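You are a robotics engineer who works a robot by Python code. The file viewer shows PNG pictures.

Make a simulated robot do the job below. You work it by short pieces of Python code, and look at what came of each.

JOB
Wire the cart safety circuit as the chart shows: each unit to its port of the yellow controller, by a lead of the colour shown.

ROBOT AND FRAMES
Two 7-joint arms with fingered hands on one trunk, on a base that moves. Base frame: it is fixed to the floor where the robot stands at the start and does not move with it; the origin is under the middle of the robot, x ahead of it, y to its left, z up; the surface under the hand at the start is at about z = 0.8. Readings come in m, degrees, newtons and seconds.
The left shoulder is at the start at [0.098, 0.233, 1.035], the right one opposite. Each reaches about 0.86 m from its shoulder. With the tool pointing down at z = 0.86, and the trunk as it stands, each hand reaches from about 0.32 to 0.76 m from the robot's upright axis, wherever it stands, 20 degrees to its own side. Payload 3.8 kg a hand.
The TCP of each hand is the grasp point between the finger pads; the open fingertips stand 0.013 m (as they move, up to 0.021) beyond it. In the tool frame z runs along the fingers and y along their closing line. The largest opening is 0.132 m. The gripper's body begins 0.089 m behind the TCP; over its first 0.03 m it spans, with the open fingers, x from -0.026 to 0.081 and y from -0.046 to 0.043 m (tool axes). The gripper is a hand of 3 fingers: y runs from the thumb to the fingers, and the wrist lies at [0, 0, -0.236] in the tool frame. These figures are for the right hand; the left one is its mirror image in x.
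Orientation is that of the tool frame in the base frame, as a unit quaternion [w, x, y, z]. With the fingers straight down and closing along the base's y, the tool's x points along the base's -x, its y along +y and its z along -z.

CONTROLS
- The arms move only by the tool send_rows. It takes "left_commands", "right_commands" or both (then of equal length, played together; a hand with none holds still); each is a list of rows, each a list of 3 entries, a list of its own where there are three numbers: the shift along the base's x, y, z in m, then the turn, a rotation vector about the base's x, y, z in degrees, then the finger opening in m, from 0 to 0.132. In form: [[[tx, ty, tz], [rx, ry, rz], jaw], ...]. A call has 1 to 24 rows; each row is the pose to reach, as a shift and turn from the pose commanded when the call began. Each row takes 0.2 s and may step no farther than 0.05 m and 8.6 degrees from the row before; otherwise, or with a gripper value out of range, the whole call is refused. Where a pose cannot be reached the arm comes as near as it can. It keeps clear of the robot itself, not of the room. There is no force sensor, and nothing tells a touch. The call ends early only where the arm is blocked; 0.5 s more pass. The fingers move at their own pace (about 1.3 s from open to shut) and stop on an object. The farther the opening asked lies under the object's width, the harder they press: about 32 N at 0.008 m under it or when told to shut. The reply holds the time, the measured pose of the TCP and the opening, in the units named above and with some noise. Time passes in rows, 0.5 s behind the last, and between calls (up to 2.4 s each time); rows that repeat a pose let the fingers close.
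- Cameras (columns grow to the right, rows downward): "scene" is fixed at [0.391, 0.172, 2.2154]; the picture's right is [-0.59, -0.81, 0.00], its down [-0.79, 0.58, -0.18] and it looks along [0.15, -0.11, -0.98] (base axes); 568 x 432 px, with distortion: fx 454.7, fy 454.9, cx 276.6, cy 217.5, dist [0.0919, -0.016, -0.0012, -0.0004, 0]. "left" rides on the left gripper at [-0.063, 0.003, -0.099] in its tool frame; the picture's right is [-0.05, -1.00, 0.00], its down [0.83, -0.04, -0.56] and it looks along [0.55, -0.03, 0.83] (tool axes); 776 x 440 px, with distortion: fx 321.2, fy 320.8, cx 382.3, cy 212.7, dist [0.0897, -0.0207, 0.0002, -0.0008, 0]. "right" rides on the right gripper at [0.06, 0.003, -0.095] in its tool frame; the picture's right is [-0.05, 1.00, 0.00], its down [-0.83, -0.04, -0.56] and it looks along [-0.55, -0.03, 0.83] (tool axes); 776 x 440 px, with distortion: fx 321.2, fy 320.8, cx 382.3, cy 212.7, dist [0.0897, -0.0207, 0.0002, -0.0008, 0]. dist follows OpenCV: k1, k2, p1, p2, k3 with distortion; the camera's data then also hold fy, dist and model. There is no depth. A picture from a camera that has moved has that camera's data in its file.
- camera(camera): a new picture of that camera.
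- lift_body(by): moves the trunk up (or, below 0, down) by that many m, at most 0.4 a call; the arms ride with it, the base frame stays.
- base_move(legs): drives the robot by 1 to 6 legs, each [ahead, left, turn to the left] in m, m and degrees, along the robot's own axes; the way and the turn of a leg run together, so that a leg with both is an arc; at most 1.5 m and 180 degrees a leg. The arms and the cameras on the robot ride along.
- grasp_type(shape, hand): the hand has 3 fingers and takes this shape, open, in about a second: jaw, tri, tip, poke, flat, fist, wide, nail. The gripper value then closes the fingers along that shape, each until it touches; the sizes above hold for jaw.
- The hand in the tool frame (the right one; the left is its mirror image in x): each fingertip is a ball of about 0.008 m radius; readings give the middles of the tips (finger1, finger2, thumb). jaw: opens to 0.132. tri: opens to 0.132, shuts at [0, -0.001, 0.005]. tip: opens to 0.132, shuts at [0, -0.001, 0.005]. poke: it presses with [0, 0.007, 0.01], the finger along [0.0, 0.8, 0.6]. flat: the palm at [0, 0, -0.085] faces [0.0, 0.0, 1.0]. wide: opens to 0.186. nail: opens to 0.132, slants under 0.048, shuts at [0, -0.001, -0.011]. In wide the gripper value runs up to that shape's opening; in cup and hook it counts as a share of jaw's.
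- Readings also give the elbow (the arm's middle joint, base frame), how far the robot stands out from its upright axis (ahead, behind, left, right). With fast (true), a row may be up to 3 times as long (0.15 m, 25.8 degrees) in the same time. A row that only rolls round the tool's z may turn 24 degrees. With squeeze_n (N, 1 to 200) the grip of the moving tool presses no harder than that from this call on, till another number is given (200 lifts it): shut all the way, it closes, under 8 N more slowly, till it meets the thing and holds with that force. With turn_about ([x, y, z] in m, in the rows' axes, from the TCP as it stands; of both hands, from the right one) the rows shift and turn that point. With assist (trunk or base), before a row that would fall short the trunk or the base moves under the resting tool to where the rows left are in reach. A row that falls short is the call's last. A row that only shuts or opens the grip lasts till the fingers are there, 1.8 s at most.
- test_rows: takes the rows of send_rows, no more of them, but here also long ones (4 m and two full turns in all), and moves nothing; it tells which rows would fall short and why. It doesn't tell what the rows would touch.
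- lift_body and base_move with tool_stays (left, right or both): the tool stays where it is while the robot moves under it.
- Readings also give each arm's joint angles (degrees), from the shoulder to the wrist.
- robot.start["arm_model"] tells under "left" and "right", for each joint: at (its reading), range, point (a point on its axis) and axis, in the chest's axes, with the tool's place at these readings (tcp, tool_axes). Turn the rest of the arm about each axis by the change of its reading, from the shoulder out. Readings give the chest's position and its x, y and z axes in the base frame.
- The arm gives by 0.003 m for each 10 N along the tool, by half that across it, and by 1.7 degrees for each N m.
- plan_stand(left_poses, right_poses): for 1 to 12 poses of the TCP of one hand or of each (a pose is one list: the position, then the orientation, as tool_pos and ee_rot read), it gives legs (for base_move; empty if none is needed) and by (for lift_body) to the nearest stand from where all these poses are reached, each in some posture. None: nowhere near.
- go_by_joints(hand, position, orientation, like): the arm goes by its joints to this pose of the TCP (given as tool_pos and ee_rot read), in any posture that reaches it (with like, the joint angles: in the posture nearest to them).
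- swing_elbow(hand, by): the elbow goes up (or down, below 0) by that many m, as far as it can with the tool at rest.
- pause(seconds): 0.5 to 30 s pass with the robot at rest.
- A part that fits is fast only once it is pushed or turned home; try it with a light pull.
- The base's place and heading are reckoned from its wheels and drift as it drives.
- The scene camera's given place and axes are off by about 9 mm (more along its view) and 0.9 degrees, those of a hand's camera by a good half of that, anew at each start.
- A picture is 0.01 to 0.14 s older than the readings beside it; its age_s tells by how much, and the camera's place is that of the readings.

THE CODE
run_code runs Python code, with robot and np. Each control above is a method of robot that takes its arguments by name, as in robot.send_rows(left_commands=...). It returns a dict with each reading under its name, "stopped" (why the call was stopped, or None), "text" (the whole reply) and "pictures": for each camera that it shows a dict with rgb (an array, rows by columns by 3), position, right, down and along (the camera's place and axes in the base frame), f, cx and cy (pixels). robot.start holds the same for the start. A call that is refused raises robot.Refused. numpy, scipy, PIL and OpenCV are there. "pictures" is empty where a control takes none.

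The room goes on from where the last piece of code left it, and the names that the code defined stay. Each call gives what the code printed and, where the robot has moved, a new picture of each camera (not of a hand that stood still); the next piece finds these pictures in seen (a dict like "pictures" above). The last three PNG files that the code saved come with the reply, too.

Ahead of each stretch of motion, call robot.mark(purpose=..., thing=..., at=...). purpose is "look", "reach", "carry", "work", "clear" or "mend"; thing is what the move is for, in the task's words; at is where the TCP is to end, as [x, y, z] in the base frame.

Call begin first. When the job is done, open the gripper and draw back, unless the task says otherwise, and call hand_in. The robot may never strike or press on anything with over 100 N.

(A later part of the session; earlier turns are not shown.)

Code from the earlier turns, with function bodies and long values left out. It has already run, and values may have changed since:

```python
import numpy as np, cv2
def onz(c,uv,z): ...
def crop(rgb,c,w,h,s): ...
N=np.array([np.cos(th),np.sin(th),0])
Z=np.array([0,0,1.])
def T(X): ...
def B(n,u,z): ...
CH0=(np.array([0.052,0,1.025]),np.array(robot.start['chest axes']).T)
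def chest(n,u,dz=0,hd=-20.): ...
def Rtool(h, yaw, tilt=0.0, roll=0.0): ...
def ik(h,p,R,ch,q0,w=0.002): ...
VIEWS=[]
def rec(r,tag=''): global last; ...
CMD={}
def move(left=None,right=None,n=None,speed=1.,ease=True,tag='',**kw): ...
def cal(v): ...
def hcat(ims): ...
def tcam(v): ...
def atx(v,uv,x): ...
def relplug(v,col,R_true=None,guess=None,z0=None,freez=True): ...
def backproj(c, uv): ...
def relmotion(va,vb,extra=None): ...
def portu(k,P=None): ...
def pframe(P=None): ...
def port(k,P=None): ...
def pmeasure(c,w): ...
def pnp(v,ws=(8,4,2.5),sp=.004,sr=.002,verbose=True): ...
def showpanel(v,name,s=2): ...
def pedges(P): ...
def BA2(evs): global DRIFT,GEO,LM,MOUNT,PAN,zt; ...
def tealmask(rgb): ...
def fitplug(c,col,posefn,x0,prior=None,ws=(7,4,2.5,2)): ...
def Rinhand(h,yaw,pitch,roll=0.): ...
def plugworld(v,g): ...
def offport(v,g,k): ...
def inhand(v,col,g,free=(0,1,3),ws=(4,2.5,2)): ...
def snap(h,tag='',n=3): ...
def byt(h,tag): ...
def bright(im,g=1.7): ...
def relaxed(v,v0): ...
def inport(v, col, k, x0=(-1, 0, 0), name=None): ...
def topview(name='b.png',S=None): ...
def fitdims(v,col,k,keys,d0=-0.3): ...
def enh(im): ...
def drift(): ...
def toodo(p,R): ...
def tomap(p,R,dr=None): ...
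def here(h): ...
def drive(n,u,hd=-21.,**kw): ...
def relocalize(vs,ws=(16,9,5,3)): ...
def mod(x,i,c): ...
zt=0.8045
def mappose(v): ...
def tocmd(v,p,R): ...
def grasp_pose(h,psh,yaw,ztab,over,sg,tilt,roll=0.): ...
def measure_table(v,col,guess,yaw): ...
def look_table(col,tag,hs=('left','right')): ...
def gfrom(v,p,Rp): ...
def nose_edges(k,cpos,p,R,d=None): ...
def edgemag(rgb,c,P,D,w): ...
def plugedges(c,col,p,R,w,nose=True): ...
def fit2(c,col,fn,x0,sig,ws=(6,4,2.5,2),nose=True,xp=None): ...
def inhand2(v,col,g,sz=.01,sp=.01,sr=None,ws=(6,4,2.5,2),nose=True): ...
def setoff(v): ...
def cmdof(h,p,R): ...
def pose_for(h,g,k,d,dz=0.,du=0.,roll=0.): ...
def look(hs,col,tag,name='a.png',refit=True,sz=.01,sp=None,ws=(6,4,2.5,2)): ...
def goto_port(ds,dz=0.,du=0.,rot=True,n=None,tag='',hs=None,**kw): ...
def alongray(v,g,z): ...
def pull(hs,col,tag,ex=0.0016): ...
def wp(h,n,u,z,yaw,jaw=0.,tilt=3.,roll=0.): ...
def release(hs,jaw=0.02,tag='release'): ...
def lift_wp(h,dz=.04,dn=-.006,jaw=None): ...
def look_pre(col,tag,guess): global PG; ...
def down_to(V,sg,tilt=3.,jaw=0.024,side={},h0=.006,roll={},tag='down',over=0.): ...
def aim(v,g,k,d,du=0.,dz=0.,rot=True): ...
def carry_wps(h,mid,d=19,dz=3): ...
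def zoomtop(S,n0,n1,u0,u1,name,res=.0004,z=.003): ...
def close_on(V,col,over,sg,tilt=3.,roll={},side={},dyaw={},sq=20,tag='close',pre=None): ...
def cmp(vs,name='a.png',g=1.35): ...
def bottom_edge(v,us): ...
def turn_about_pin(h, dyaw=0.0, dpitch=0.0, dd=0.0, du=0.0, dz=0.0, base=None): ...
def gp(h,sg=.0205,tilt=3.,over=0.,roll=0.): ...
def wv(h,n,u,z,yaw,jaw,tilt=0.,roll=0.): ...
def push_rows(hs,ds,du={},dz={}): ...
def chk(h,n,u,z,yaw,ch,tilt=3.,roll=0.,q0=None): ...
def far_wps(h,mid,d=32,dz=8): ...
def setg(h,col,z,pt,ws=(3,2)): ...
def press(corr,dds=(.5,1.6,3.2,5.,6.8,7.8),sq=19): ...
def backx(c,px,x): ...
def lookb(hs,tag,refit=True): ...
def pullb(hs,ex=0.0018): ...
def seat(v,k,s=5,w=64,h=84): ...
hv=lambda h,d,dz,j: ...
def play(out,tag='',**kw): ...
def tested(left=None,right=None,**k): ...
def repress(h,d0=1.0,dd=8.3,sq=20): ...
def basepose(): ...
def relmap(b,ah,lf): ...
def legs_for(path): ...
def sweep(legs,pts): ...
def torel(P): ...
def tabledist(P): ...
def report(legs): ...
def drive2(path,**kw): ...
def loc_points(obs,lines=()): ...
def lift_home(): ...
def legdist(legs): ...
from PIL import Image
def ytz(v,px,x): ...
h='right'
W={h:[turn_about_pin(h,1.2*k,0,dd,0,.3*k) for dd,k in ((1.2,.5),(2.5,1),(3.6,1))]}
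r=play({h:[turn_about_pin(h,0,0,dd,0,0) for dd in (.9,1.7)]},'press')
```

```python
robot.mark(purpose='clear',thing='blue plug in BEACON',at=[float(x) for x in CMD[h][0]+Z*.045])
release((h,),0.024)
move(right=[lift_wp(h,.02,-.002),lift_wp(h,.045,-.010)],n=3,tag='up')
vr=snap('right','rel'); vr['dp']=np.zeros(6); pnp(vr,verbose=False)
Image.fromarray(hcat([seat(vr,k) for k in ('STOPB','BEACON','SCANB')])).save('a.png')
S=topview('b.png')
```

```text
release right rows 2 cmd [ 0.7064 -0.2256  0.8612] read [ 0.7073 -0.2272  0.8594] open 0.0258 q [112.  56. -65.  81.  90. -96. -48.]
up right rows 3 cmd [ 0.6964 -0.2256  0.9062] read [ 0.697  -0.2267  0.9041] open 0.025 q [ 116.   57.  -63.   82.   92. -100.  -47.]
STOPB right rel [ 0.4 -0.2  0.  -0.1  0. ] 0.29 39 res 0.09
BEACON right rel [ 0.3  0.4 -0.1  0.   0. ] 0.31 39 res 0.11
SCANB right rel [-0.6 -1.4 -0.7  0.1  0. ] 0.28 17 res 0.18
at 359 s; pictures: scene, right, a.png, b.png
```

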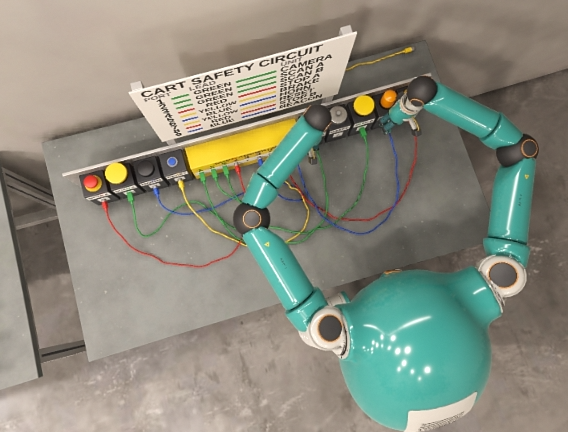

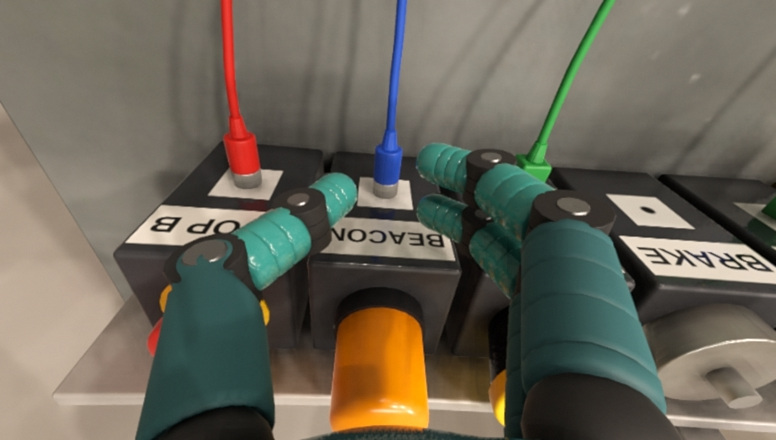

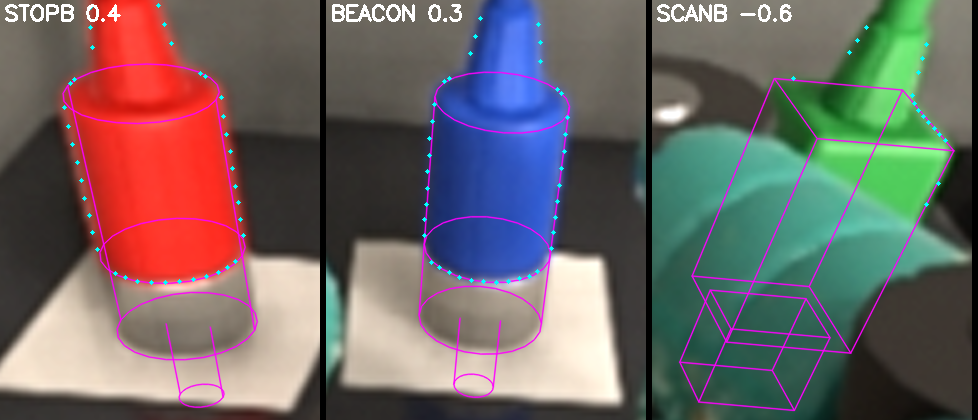

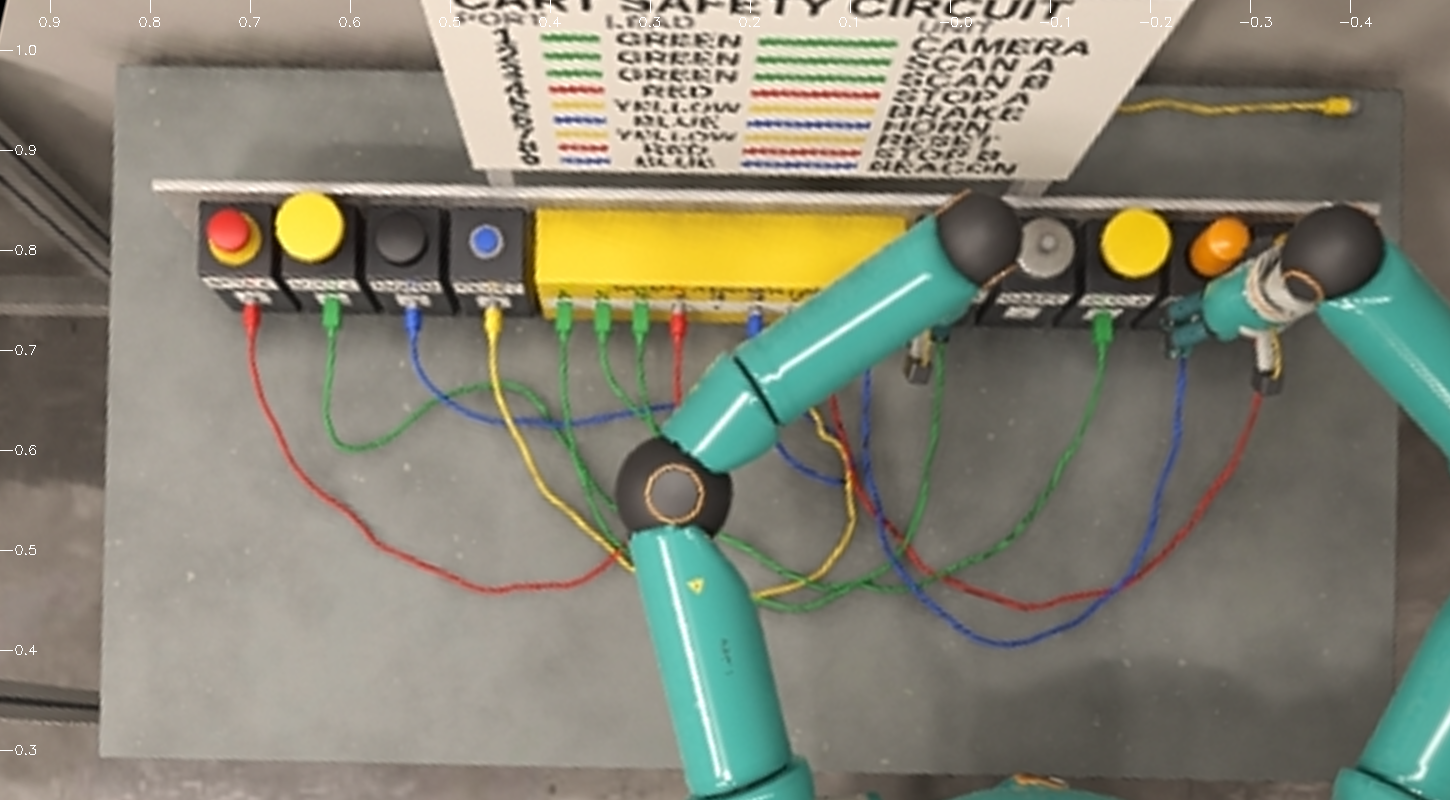

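```python
import linecache
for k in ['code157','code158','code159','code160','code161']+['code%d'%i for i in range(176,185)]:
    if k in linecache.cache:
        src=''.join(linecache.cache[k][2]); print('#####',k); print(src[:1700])
Image.fromarray(np.vstack([np.hstack([bright(VIEWS[192]['rgb'],1.4),bright(VIEWS[193]['rgb'],1.4)]),np.hstack([bright(VIEWS[197]['rgb'],1.4),bright(VIEWS[198]['rgb'],1.4)])])).save('a.png')
Image.fromarray(np.vstack([np.hstack([bright(VIEWS[194]['rgb'],1.4),bright(VIEWS[196]['rgb'],1.4)]),np.hstack([bright(VIEWS[200]['rgb'],1.4),bright(VIEWS[191]['rgb'],1.4)])])).save('b.png')
```

```text
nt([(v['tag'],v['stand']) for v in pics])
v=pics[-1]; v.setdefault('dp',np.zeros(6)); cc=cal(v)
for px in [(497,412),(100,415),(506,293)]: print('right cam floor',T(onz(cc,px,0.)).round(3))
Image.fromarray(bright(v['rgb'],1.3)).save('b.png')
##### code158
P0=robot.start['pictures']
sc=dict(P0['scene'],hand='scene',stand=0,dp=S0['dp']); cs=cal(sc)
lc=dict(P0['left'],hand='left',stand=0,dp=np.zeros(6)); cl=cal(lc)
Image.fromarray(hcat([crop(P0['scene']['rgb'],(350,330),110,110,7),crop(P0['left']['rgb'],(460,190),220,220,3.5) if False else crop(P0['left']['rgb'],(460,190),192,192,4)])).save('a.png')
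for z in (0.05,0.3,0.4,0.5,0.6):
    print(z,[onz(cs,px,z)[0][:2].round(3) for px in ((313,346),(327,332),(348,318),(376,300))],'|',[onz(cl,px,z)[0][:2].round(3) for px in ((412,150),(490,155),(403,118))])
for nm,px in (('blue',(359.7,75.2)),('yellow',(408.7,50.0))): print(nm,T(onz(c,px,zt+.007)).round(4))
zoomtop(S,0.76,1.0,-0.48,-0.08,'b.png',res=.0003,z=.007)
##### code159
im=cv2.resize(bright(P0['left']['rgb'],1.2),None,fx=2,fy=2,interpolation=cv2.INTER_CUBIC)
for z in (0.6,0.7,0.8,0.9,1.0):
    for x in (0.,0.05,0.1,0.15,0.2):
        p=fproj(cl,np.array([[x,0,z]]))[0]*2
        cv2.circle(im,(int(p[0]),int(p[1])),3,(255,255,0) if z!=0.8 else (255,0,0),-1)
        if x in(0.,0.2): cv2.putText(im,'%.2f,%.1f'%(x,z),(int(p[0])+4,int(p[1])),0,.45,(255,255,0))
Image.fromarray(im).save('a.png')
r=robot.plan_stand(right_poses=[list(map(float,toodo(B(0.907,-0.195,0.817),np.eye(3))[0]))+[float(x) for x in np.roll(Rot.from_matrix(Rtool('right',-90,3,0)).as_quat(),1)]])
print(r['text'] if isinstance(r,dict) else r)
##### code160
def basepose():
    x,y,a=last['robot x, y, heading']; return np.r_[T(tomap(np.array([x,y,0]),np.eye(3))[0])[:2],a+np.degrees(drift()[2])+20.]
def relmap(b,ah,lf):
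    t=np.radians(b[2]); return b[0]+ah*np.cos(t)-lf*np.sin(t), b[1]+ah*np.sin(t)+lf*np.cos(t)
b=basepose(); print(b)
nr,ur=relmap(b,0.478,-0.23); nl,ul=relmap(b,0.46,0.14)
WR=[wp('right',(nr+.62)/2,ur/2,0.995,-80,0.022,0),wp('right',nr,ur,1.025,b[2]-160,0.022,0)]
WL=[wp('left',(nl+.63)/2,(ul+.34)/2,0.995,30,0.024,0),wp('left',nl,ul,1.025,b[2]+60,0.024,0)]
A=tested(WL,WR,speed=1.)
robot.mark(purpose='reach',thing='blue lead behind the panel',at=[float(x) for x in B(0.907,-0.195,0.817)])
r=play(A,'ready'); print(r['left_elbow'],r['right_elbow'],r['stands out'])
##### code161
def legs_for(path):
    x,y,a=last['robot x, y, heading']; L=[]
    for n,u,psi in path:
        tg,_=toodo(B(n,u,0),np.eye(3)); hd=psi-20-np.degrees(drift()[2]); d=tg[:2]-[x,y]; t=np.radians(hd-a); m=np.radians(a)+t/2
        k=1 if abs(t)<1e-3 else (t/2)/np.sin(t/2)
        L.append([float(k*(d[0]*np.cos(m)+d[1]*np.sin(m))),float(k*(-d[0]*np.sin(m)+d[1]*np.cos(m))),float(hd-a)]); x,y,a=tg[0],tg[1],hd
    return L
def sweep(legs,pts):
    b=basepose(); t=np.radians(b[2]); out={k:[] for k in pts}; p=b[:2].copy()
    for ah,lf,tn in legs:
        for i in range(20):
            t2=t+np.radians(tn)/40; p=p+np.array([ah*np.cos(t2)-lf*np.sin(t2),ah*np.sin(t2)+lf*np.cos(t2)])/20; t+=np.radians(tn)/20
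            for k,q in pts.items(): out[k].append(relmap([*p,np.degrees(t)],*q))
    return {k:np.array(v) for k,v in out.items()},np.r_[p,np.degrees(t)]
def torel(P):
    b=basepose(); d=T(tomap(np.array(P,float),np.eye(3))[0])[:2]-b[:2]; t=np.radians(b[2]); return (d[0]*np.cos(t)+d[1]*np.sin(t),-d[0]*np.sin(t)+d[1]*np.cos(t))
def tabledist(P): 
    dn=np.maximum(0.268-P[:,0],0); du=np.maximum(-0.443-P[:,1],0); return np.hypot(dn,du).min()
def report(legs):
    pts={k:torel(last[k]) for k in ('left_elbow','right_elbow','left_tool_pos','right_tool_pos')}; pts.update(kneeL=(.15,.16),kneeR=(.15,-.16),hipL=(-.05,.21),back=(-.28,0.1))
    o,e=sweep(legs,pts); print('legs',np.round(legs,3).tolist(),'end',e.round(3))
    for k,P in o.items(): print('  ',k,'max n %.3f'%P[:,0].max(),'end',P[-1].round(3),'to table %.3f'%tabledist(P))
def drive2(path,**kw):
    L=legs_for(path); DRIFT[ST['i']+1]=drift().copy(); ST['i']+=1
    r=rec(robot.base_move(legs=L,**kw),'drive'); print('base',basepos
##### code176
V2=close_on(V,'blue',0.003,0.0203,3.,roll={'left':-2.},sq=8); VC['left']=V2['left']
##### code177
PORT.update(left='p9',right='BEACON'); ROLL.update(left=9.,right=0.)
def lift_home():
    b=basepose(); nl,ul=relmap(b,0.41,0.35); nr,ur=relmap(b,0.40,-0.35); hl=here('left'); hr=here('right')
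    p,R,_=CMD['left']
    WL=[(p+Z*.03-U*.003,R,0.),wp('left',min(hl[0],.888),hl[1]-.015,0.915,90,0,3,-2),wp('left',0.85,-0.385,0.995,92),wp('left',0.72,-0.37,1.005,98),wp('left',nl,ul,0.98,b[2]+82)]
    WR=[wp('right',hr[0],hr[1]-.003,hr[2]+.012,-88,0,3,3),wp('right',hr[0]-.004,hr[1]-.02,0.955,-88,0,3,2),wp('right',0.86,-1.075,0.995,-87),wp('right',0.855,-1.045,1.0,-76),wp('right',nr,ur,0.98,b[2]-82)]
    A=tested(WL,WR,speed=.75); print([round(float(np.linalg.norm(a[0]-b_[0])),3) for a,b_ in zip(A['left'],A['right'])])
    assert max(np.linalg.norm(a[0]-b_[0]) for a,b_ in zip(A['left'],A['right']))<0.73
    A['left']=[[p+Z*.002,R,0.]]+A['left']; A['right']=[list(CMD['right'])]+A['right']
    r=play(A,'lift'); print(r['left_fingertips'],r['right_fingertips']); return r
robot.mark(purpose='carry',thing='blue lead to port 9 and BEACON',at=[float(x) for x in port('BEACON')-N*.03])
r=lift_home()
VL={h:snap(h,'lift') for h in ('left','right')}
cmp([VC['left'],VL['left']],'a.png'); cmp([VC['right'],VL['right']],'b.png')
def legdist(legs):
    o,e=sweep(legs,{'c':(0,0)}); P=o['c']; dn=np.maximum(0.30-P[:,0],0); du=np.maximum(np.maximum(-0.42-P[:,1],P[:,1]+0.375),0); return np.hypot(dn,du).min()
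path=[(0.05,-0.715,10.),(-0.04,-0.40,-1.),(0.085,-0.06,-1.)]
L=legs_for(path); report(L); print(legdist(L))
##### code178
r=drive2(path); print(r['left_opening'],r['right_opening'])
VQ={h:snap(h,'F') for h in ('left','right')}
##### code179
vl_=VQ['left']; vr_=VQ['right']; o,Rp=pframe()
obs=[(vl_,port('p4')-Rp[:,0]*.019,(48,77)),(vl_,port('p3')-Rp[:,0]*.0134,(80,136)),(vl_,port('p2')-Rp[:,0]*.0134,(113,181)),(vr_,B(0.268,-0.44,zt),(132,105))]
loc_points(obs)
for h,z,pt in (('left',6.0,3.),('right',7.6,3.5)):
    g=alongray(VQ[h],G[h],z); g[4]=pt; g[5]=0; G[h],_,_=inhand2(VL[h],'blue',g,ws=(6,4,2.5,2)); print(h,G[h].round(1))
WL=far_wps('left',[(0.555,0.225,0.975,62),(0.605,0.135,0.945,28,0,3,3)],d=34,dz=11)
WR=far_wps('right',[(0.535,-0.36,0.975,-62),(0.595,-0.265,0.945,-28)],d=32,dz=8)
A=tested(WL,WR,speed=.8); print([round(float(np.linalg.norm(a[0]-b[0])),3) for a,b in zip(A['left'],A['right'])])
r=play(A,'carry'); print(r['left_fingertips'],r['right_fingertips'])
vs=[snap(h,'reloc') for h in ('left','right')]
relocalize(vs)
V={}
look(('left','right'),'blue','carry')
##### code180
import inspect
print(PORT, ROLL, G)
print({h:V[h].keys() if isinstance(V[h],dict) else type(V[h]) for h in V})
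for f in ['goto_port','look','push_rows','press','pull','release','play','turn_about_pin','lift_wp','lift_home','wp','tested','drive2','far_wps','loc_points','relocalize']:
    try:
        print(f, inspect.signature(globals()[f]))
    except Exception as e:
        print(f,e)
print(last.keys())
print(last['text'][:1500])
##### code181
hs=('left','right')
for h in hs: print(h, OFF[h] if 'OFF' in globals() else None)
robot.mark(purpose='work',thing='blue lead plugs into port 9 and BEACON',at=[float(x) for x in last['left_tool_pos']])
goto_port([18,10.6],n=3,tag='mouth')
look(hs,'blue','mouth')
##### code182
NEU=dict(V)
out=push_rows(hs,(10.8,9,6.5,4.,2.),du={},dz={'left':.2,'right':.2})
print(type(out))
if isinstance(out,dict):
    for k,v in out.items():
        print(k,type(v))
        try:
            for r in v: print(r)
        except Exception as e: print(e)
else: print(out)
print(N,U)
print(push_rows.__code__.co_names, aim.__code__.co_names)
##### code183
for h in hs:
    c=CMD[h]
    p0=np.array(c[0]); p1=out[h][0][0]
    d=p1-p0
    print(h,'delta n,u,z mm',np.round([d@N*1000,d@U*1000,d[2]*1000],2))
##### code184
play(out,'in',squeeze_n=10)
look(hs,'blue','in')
at 359 s; pictures: a.png, b.png
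```

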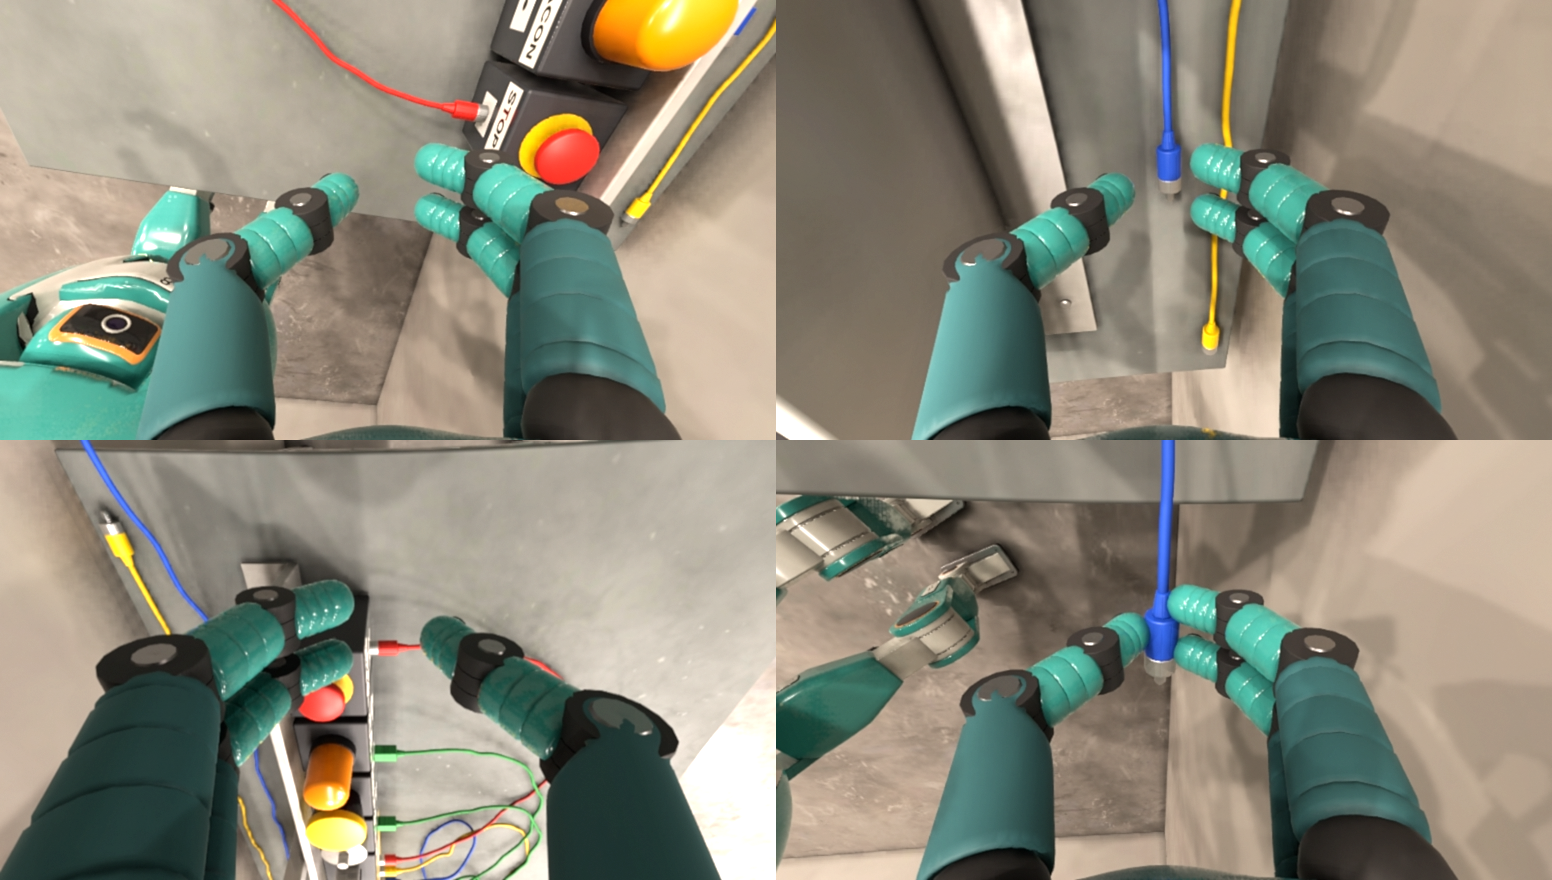

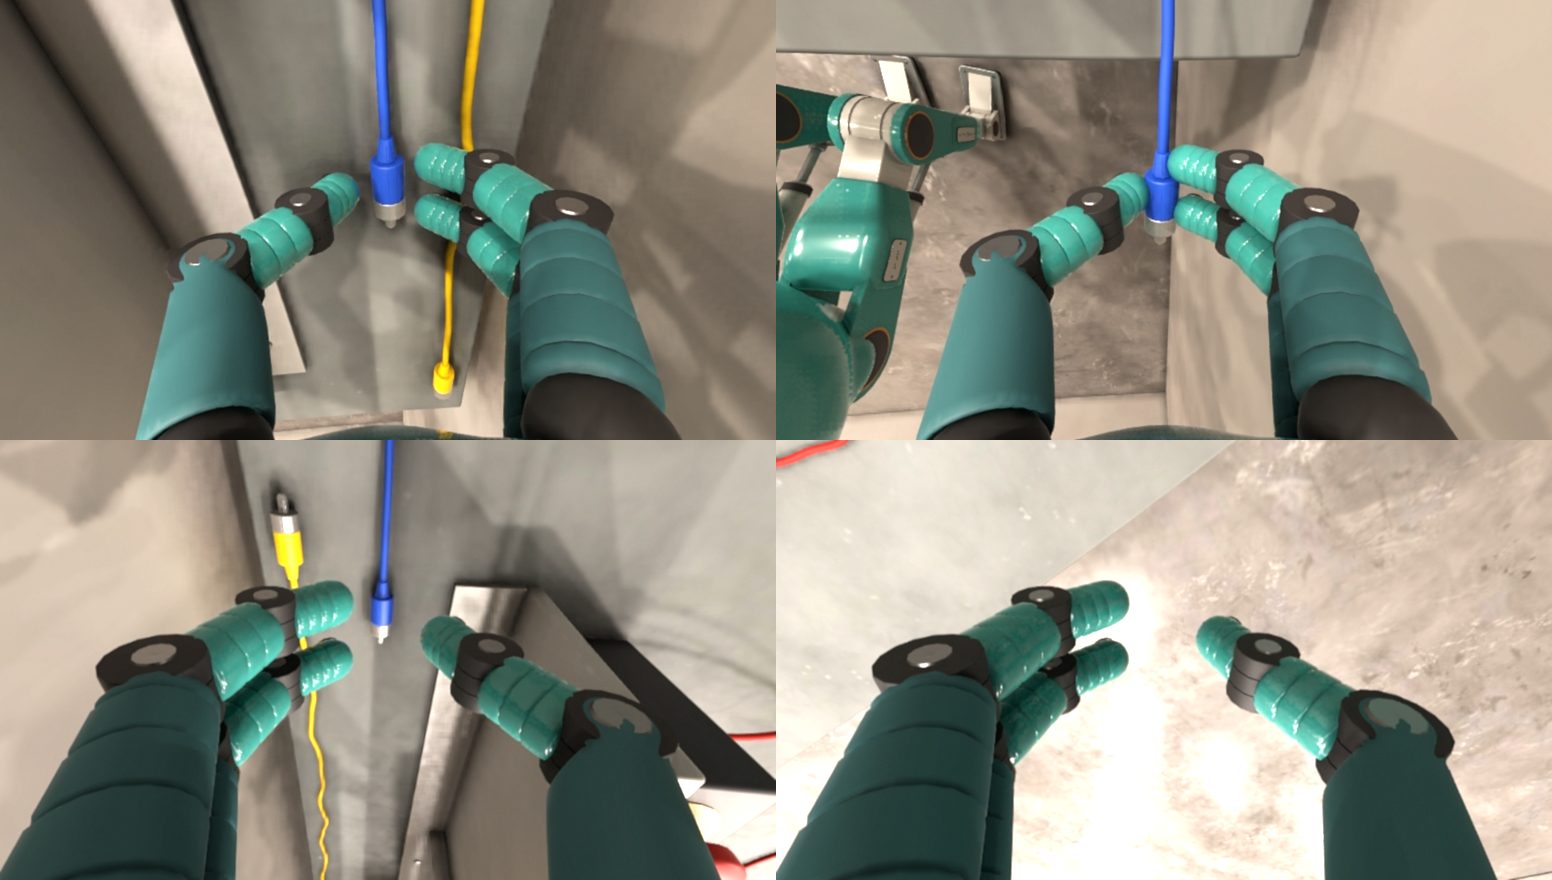

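```python
print(CH0)
print(robot.start['arm_model']['right'] if isinstance(robot.start['arm_model']['right'],(list,dict)) else '')
print(last['chest position'],last['chest axes'],basepose())
for psi in (20,26,32,38,44):
    ch=chest(0.338,-0.722,0,psi-20)
    print('psi',psi)
    for h,a in [('right',(0.943,-0.383,0.823,-90,ch,3,22)),('right',(0.895,-0.383,0.817,-90,ch,3,3)),('right',(0.885,-0.5,0.87,-88,ch,3,3)),('right',(0.87,-0.75,0.89,-88,ch,3,3)),('right',(0.86,-1.04,0.90,-88,ch,3,3)),('right',(0.86,-1.075,0.995,-87,ch,3,0)),('left',(0.895,-0.335,0.817,89,ch,3,-2))]:
        q0=np.array([105,80,-67,110,97,-85,-a[3]-60.+psi]) if h=='right' else np.array([110,100,-78,110,100,-85,a[3]-45.-psi])
        q,e,el=ik(h,B(*a[:3]),Rtool(h,a[3],a[5],a[6]),ch,q0)
        print('  ',h,a[:3],np.round(q),np.round(e,4),T(el).round(3))
```

```text
(array([0.052, 0.   , 1.025]), array([[ 0.8578,  0.    ,  0.514 ],
       [ 0.    ,  1.    ,  0.    ],
       [-0.514 ,  0.    ,  0.8578]]))
{'at': [140.18, 59.5, -41.2, 118.82, 138.92, -115.16, 20.14], 'range': [[-66.0, 170.0], [-23.0, 147.0], [-147.0, 147.0], [2.0, 144.0], [-164.0, 164.0], [-115.0, 115.0], [-172.0, 172.0]], 'point': [[0.02, -0.1739, 0.0], [0.0331, -0.2323, 0.0345], [0.0789, -0.2782, 0.1062], [0.177, -0.3645, 0.2925], [0.1389, -0.2858, 0.3404], [0.0406, -0.1139, 0.3818], [0.0688, -0.1139, 0.3346]], 'axis': [[0.0, -0.9553, 0.2955], [0.7681, -0.1892, -0.6118], [0.4735, -0.4753, 0.7415], [-0.8303, -0.5218, 0.1957], [-0.4858, 0.8498, 0.2048], [0.8054, 0.3441, 0.4826], [0.514, 0.0001, -0.8578]], 'slides': [False, False, False, False, False, False, False], 'tcp': [0.162, -0.1138, 0.1791], 'tool_axes': [[-0.8578, 0.0002, -0.514], [0.0001, 1.0, 0.0002], [0.514, 0.0001, -0.8578]]}
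[0.1344, -0.0846, 1.0332] [[0.7932, -0.3397, -0.5054], [0.3937, 0.9193, 0.0001], [0.4645, -0.199, 0.8629]] [ 0.0935 -0.0379 -1.4628]
psi 20
   right (0.943, -0.383, 0.823) [130.  -5. -85.  11.  80. -80.  65.] 0.0951 [ 0.862 -0.362  1.037]
   right (0.895, -0.383, 0.817) [130.  -2. -86.  11.  98. -87.  61.] 0.1962 [ 0.873 -0.365  1.043]
   right (0.885, -0.5, 0.87) [132.  30. -85.  64. 102. -91.  79.] 0.0 [ 1.017 -0.458  1.104]
   right (0.87, -0.75, 0.89) [128.  76. -83. 112. 103. -91.  82.] 0.0 [ 1.101 -0.696  1.124]
   right (0.86, -1.04, 0.9) [ 90. 126. -58. 117. 110. -83.  37.] 0.0 [ 0.97  -0.916  1.155]
   right (0.86, -1.075, 0.995) [ 79. 129. -39. 102. 119. -98.  25.] 0.0 [ 0.958 -0.909  1.18 ]
   left (0.895, -0.335, 0.817) [121.  52. -84.  67.  96. -86.  21.] 0.0 [ 0.654 -0.043  1.067]
psi 26
   right (0.943, -0.383, 0.823) [126.  11. -81.  33.  74. -86.  76.] 0.0001 [ 0.926 -0.355  1.044]
   right (0.895, -0.383, 0.817) [128.   3. -78.  11.  90. -92.  61.] 0.0273 [ 0.882 -0.34   1.044]
   right (0.885, -0.5, 0.87) [131.  41. -87.  74. 102. -90.  85.] 0.0 [ 1.044 -0.454  1.11 ]
   right (0.87, -0.75, 0.89) [125.  86. -80. 118. 103. -92.  84.] 0.0 [ 1.111 -0.695  1.119]
   right (0.86, -1.04, 0.9) [101. 136. -71. 120. 109. -84.  35.] 0.0001 [ 0.959 -0.908  1.153]
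   right (0.86, -1.075, 0.995) [  95.  136.  -56.  105.  117. -100.   24.] 0.0 [ 0.954 -0.901  1.172]
   left (0.895, -0.335, 0.817) [122.  40. -83.  56.  95. -87.  16.] 0.0 [ 0.656 -0.069  1.06 ]
psi 32
   right (0.943, -0.383, 0.823) [126.  25. -87.  51.  79. -87.  86.] 0.0 [ 0.974 -0.351  1.06 ]
   right (0.895, -0.383, 0.817) [125.  23. -83.  42.  95. -91.  77.] 0.0 [ 0.965 -0.345  1.056]
   right (0.885, -0.5, 0.87) [130.  51. -87.  82. 102. -90.  89.] 0.0 [ 1.066 -0.448  1.113]
   right (0.87, -0.75, 0.89) [119.  96. -74. 123. 104. -94.  85.] 0.0 [ 1.116 -0.693  1.112]
   right (0.86, -1.04, 0.9) [107. 145. -79. 121. 108. -85.  31.] 0.0001 [ 0.947 -0.898  1.146]
   right (0.86, -1.075, 0.995) [ 104.  145.  -65.  106.  115. -102.   22.] 0.0001 [ 0.948 -0.891  1.159]
   left (0.895, -0.335, 0.817) [124.  26. -80.  41.  93. -88.   8.] 0.0 [ 0.665 -0.107  1.051]
psi 38
   right (0.943, -0.383, 0.823) [125.  37. -89.  64.  81. -87.  93.] 0.0 [ 1.006 -0.344  1.072]
   right (0.895, -0.383, 0.817) [124.  36. -86.  57.  98. -89.  85.] 0.0 [ 1.003 -0.341  1.066]
   right (0.885, -0.5, 0.87) [129.  61. -87.  90. 102. -90.  93.] 0.0 [ 1.084 -0.443  1.115]
   right (0.87, -0.75, 0.89) [101. 106. -56. 127. 106. -94.  84.] 0.0 [ 1.116 -0.693  1.11 ]
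   right (0.86, -1.04, 0.9) [ 130.  147.  -90.  117.   99. -105.   34.] 0.2531 [ 0.987 -0.873  1.078]
   right (0.86, -1.075, 0.995) [ 121.  147.  -72.  104.  107. -115.   22.] 0.1225 [ 0.977 -0.871  1.112]
   left (0.895, -0.335, 0.817) [127.   6. -80.  11.  92. -88.  -7.] 0.0326 [ 0.694 -0.183  1.043]
psi 44
   right (0.943, -0.383, 0.823) [125.  48. -91.  74.  81. -87.  98.] 0.0 [ 1.029 -0.335  1.08 ]
   right (0.895, -0.383, 0.817) [123.  48. -87.  68.  98. -88.  90.] 0.0 [ 1.03  -0.335  1.074]
   right (0.885, -0.5, 0.87) [127.  71. -86.  97. 102. -90.  96.] 0.0 [ 1.099 -0.437  1.114]
   right (0.87, -0.75, 0.89) [ 73. 123. -36. 129. 113. -83.  79.] 0.0 [ 1.086 -0.696  1.164]
   right (0.86, -1.04, 0.9) [ 125.  147.  -90.  109.  100. -109.   31.] 0.6083 [ 1.013 -0.827  1.092]
   right (0.86, -1.075, 0.995) [ 110.  147.  -73.   92.  109. -115.   16.] 0.5429 [ 1.001 -0.819  1.14 ]
   left (0.895, -0.335, 0.817) [129.   1. -87.  11. 100. -83.  -8.] 0.2031 [ 0.672 -0.199  1.043]
at 359 s; pictures: none, as the robot has not moved
```

```python
for nb,psi in ((0.338,30),(0.338,32),(0.355,28),(0.355,30),(0.37,28)):
    ch=chest(nb,-0.724,0.005,psi-20)
    print('n',nb,'psi',psi)
    for h,a in [('right',(0.88,-0.42,1.02,-90,ch,0,8)),('right',(0.943,-0.383,0.823,-90,ch,3,22)),('right',(0.895,-0.383,0.817,-90,ch,3,3)),('right',(0.88,-0.5,0.87,-88,ch,3,3)),('right',(0.86,-0.75,0.89,-90,ch,3,3)),('right',(0.85,-1.04,0.90,-92,ch,3,3)),('right',(0.85,-1.07,0.995,-87,ch,3,0)),('left',(0.895,-0.335,0.817,89,ch,3,-2))]:
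        q0=np.array([105,80,-67,110,97,-85,-a[3]-60.+psi]) if h=='right' else np.array([110,100,-78,110,100,-85,a[3]-45.-psi])
        q,e,el=ik(h,B(*a[:3]),Rtool(h,a[3],a[5],a[6]),ch,q0)
        print('  ',h,a[:3],np.round(q),np.round(e,4),el.round(3))
print(Rtool('right',-90,3,22)[:,2]@N, Rtool('right',-90,3,22)[:,1]@N, Rtool('right',-90,3,22)[2,1])
```

```text
n 0.338 psi 30
   right (0.88, -0.42, 1.02) [ 145.   30.  -85.   49.  104. -101.   79.] 0.0001 [ 0.775 -0.7    1.178]
   right (0.943, -0.383, 0.823) [126.  20. -85.  45.  77. -86.  83.] 0.0 [ 0.781 -0.66   1.056]
   right (0.895, -0.383, 0.817) [125.  17. -81.  33.  93. -91.  73.] 0.0001 [ 0.768 -0.647  1.052]
   right (0.88, -0.5, 0.87) [130.  47. -87.  80. 102. -90.  89.] 0.0 [ 0.842 -0.786  1.115]
   right (0.86, -0.75, 0.89) [121.  92. -76. 123. 103. -93.  89.] 0.0 [ 0.811 -1.034  1.119]
   right (0.85, -1.04, 0.9) [106. 143. -78. 123. 108. -84.  38.] 0.0001 [ 0.579 -1.176  1.153]
   right (0.85, -1.07, 0.995) [ 103.  143.  -63.  109.  116. -102.   24.] 0.0001 [ 0.581 -1.171  1.164]
   left (0.895, -0.335, 0.817) [123.  31. -81.  47.  93. -87.  11.] 0.0 [ 0.589 -0.314  1.056]
n 0.338 psi 32
   right (0.88, -0.42, 1.02) [ 145.   34.  -85.   53.  105. -101.   82.] 0.0 [ 0.786 -0.703  1.18 ]
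   right (0.943, -0.383, 0.823) [125.  25. -86.  50.  78. -86.  86.] 0.0 [ 0.794 -0.663  1.061]
   right (0.895, -0.383, 0.817) [125.  22. -83.  41.  95. -91.  77.] 0.0 [ 0.786 -0.654  1.057]
   right (0.88, -0.5, 0.87) [130.  50. -87.  83. 102. -90.  90.] 0.0 [ 0.849 -0.786  1.116]
   right (0.86, -0.75, 0.89) [119.  96. -74. 125. 104. -93.  89.] 0.0 [ 0.813 -1.034  1.117]
   right (0.85, -1.04, 0.9) [107. 147. -80. 123. 108. -84.  36.] 0.0001 [ 0.576 -1.171  1.15 ]
   right (0.85, -1.07, 0.995) [ 106.  146.  -66.  109.  115. -103.   24.] 0.0001 [ 0.58  -1.167  1.159]
   left (0.895, -0.335, 0.817) [123.  26. -80.  41.  92. -88.   8.] 0.0 [ 0.588 -0.329  1.052]
n 0.355 psi 28
   right (0.88, -0.42, 1.02) [ 146.   28.  -84.   49.  104. -101.   81.] 0.0001 [ 0.782 -0.702  1.179]
   right (0.943, -0.383, 0.823) [126.  17. -85.  45.  78. -87.  85.] 0.0 [ 0.787 -0.661  1.057]
   right (0.895, -0.383, 0.817) [126.  14. -81.  34.  93. -91.  75.] 0.0001 [ 0.776 -0.65   1.053]
   right (0.88, -0.5, 0.87) [131.  44. -87.  81. 102. -89.  91.] 0.0 [ 0.851 -0.786  1.116]
   right (0.86, -0.75, 0.89) [123.  89. -77. 125. 104. -92.  91.] 0.0 [ 0.825 -1.036  1.121]
   right (0.85, -1.04, 0.9) [106. 143. -77. 126. 108. -84.  39.] 0.0001 [ 0.584 -1.184  1.152]
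   right (0.85, -1.07, 0.995) [ 104.  142.  -62.  112.  117. -102.   26.] 0.0001 [ 0.585 -1.179  1.163]
   left (0.895, -0.335, 0.817) [122.  40. -83.  60.  95. -86.  17.] 0.0 [ 0.595 -0.283  1.064]
n 0.355 psi 30
   right (0.88, -0.42, 1.02) [ 145.   32.  -85.   53.  105. -101.   83.] 0.0 [ 0.793 -0.705  1.182]
   right (0.943, -0.383, 0.823) [126.  21. -86.  50.  79. -87.  87.] 0.0 [ 0.801 -0.664  1.062]
   right (0.895, -0.383, 0.817) [126.  19. -83.  41.  95. -91.  78.] 0.0 [ 0.794 -0.656  1.057]
   right (0.88, -0.5, 0.87) [131.  47. -87.  84. 102. -89.  92.] 0.0 [ 0.858 -0.787  1.117]
   right (0.86, -0.75, 0.89) [121.  93. -75. 126. 104. -93.  92.] 0.0 [ 0.827 -1.036  1.119]
   right (0.85, -1.04, 0.9) [108. 146. -79. 126. 108. -85.  38.] 0.0001 [ 0.581 -1.179  1.148]
   right (0.85, -1.07, 0.995) [ 107.  145.  -64.  112.  116. -103.   25.] 0.0001 [ 0.584 -1.175  1.158]
   left (0.895, -0.335, 0.817) [123.  36. -83.  56.  94. -86.  15.] 0.0 [ 0.593 -0.293  1.062]
n 0.37 psi 28
   right (0.88, -0.42, 1.02) [ 146.   28.  -84.   53.  105. -101.   84.] 0.0001 [ 0.798 -0.706  1.182]
   right (0.943, -0.383, 0.823) [127.  18. -86.  49.  79. -87.  88.] 0.0 [ 0.805 -0.665  1.062]
   right (0.895, -0.383, 0.817) [127.  16. -83.  40.  95. -91.  79.] 0.0 [ 0.798 -0.657  1.057]
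   right (0.88, -0.5, 0.87) [131.  44. -86.  84. 102. -89.  93.] 0.0 [ 0.865 -0.787  1.118]
   right (0.86, -0.75, 0.89) [123.  89. -77. 127. 105. -92.  94.] 0.0 [ 0.84  -1.036  1.122]
   right (0.85, -1.04, 0.9) [108. 145. -77. 129. 108. -85.  40.] 0.0001 [ 0.585 -1.187  1.148]
   right (0.85, -1.07, 0.995) [ 107.  144.  -63.  114.  117. -103.   27.] 0.0001 [ 0.588 -1.183  1.157]
   left (0.895, -0.335, 0.817) [122.  43. -84.  66.  95. -85.  20.] 0.0 [ 0.598 -0.268  1.068]
0.3740932080989281 0.9271838545667873 0.37460659341591207
at 359 s; pictures: none, as the robot has not moved
```

```python
b=basepose(); print(b)
nr,ur=relmap(b,0.555,-0.02); nl,ul=relmap(b,0.44,0.24)
hl=here('left'); hr=here('right')
WR=[wp('right',hr[0]-.03,hr[1]+.01,0.975,-20,0.02,2),wp('right',0.645,(ur+hr[1])/2,1.015,-70,0.018,0),wp('right',nr,ur,1.025,b[2]-119,0.018,0,5)]
WL=[wp('left',hl[0]-.04,hl[1]+.01,0.975,10,0.022,2,4),wp('left',(nl+.66)/2,(ul+.1)/2,1.015,35,0.024,0),wp('left',nl,ul,1.025,b[2]+60,0.024,0)]
A=tested(WL,WR,speed=1.)
print(len(A['left']),[round(float(np.linalg.norm(a[0]-b_[0])),2) for a,b_ in zip(A['left'],A['right'])])
robot.mark(purpose='reach',thing='yellow lead behind the panel',at=[float(x) for x in B(0.943,-0.383,0.823)])
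r=play(A,'ready'); print(r['left_elbow'],r['right_elbow'],r['stands out'])
path=[(-0.04,-0.40,0.),(0.05,-0.725,15.),(0.358,-0.727,29.)]
L=legs_for(path); report(L); print(legdist(L))
```

```text
[ 0.0935 -0.0379 -1.4628]
18 [0.3, 0.3, 0.3, 0.3, 0.3, 0.3, 0.3, 0.3, 0.3, 0.29, 0.29, 0.29, 0.29, 0.29, 0.29, 0.29, 0.28, 0.28]
ready left rows 18 cmd [0.5597 0.1865 1.0233] read [0.5594 0.1845 1.0237] open 0.0232 q [ 139.   85.  -75.  110.  119. -105.   30.]
ready right rows 18 cmd [ 0.6587 -0.0797  1.024 ] read [ 0.6593 -0.0805  1.0226] open 0.0196 q [ 144.   41.  -81.   71.  108. -102.   92.]
[0.5271, 0.2584, 1.1696] [0.3427, -0.4498, 1.1892] [0.612, 0.281, 0.541, 0.32]
legs [[-0.129, -0.364, 1.463], [0.047, -0.335, 15.0], [0.286, -0.118, 14.0]] end [ 0.358 -0.727 29.   ]
   left_elbow max n 0.372 end [ 0.37  -0.184] to table 0.000
   right_elbow max n 0.817 end [ 0.817 -0.764] to table 0.000
   left_tool_pos max n 0.627 end [ 0.627 -0.305] to table 0.000
   right_tool_pos max n 0.852 end [ 0.852 -0.476] to table 0.000
   kneeL max n 0.412 end [ 0.412 -0.514] to table 0.028
   kneeR max n 0.567 end [ 0.567 -0.794] to table 0.035
   hipL max n 0.212 end [ 0.212 -0.568] to table 0.136
   back max n 0.065 end [ 0.065 -0.775] to table 0.390
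0.30700235736698495
at 363 s; pictures: scene, right, left
```

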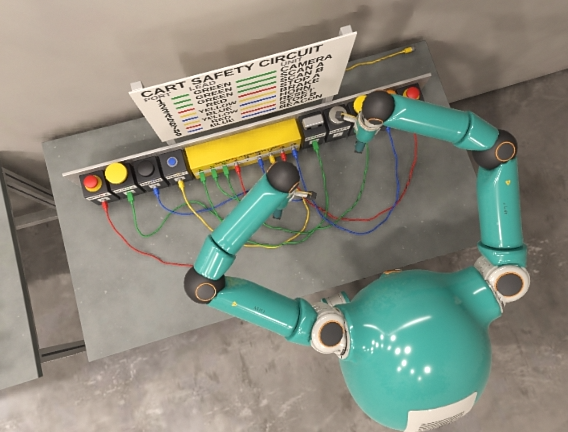

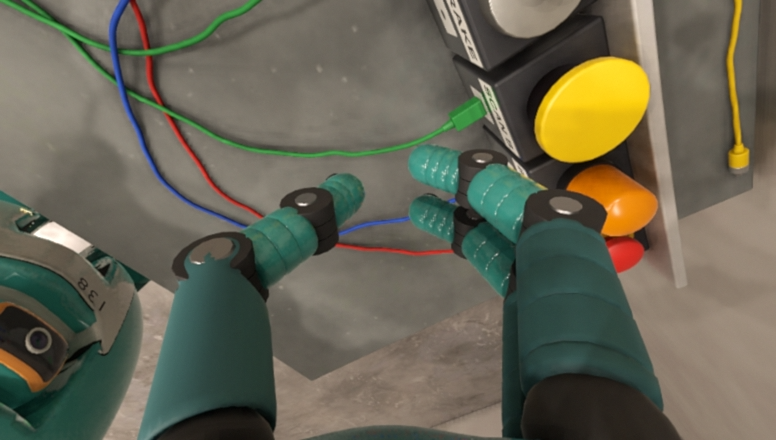

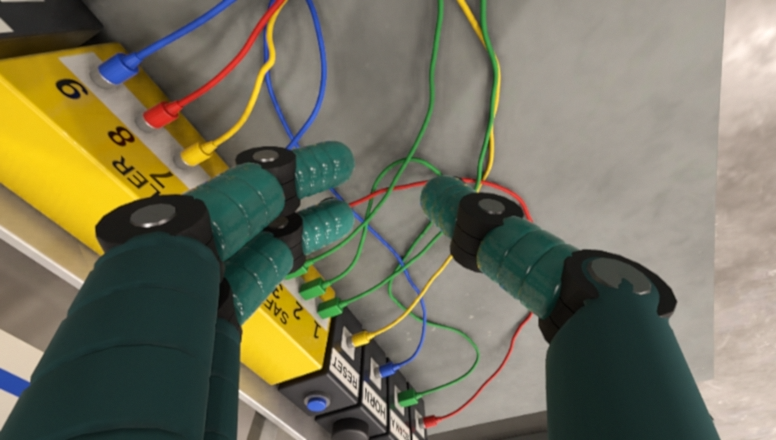

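```python
r=drive2(path)
VQ={h:snap(h,'Q') for h in ('left','right')}
print(r['stopped'], r['right_joint angles'], r['left_joint angles'])
```

```text
base [ 0.355 -0.705 29.737] None
hands [ 0.617 -0.277  1.024] [ 0.845 -0.445  1.024]
None [143.5, 40.8, -80.6, 71.4, 108.5, -101.5, 91.7] [138.9, 85.2, -75.3, 109.9, 118.6, -104.9, 29.7]
at 372 s; pictures: scene, right, left
```

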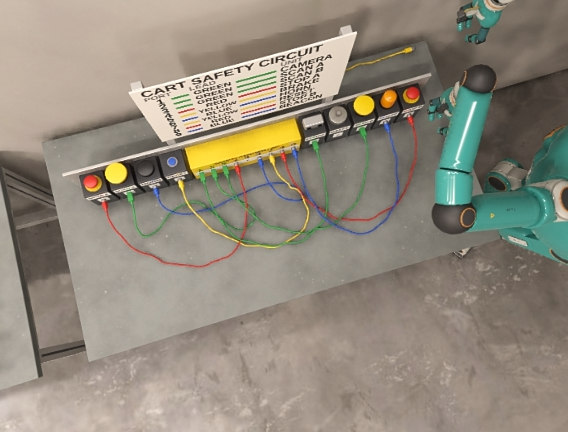

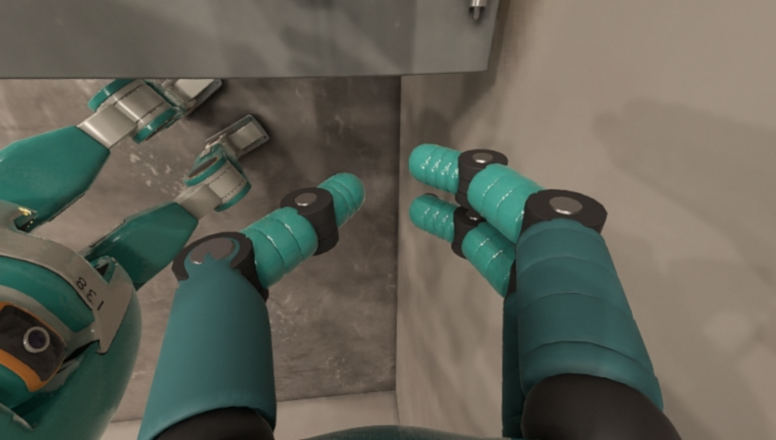

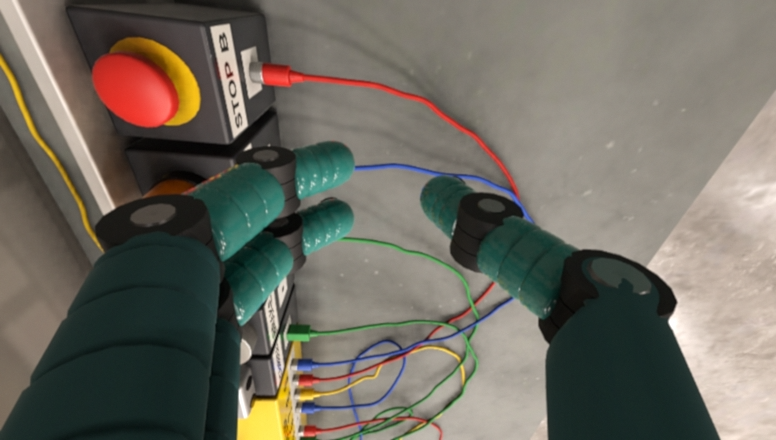

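```python
vl_=VQ['left']; vr_=VQ['right']; o,Rp=pframe()
obs=[(vl_,port('STOPB')-Rp[:,0]*.019,(276,75)),(vl_,port('CAMERA')-Rp[:,0]*.0134,(299,332)),(vl_,port('p9')-Rp[:,0]*.019,(305,365)),(vl_,port('p4')-Rp[:,0]*.019,(310,431)),(vr_,B(0.963,-0.451,zt),(487,70))]
loc_points(obs)
for v in VQ.values(): v['dp']=np.zeros(6)
cr=cal(vr_)
print(here('right'),here('left'))
for nm,px,z in (('corner',(487,70),zt),('back edge',(497,3),zt),('pin tip',(476,20),zt+.007),('collar',(478,4),zt+.007),('wall foot',(400,80),0.),('wall foot',(398,250),0.),('wall foot',(396,388),0.),('right edge',(200,78),zt)):
    print(nm,T(onz(cr,px,z)).round(4))
Image.fromarray(bright(crop(vr_['rgb'],(450,70),200,140,7),1.6)).save('a.png')
S=topview('b.png')
```

```text
drift change [-3.3 -9.4  1.6] res [ 0.7 -0.9 -1.1  0.1 -0.2 -0.7 -0.2 -0.4 -0.4 -1.9] base [ 0.357 -0.715 29.83 ]
[ 0.8462 -0.4537  1.0244] [ 0.6176 -0.2858  1.0243]
corner [[ 0.9636 -0.4527  0.8045]]
back edge [[ 0.9635 -0.4004  0.8045]]
pin tip [[ 0.9446 -0.411   0.8115]]
collar [[ 0.9447 -0.3998  0.8115]]
wall foot [[ 0.9782 -0.6295  0.    ]]
wall foot [[ 0.9646 -1.3726  0.    ]]
wall foot [[ 0.9377 -2.5539  0.    ]]
right edge [[ 0.6964 -0.4472  0.8045]]
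at 372 s; pictures: a.png, b.png
```

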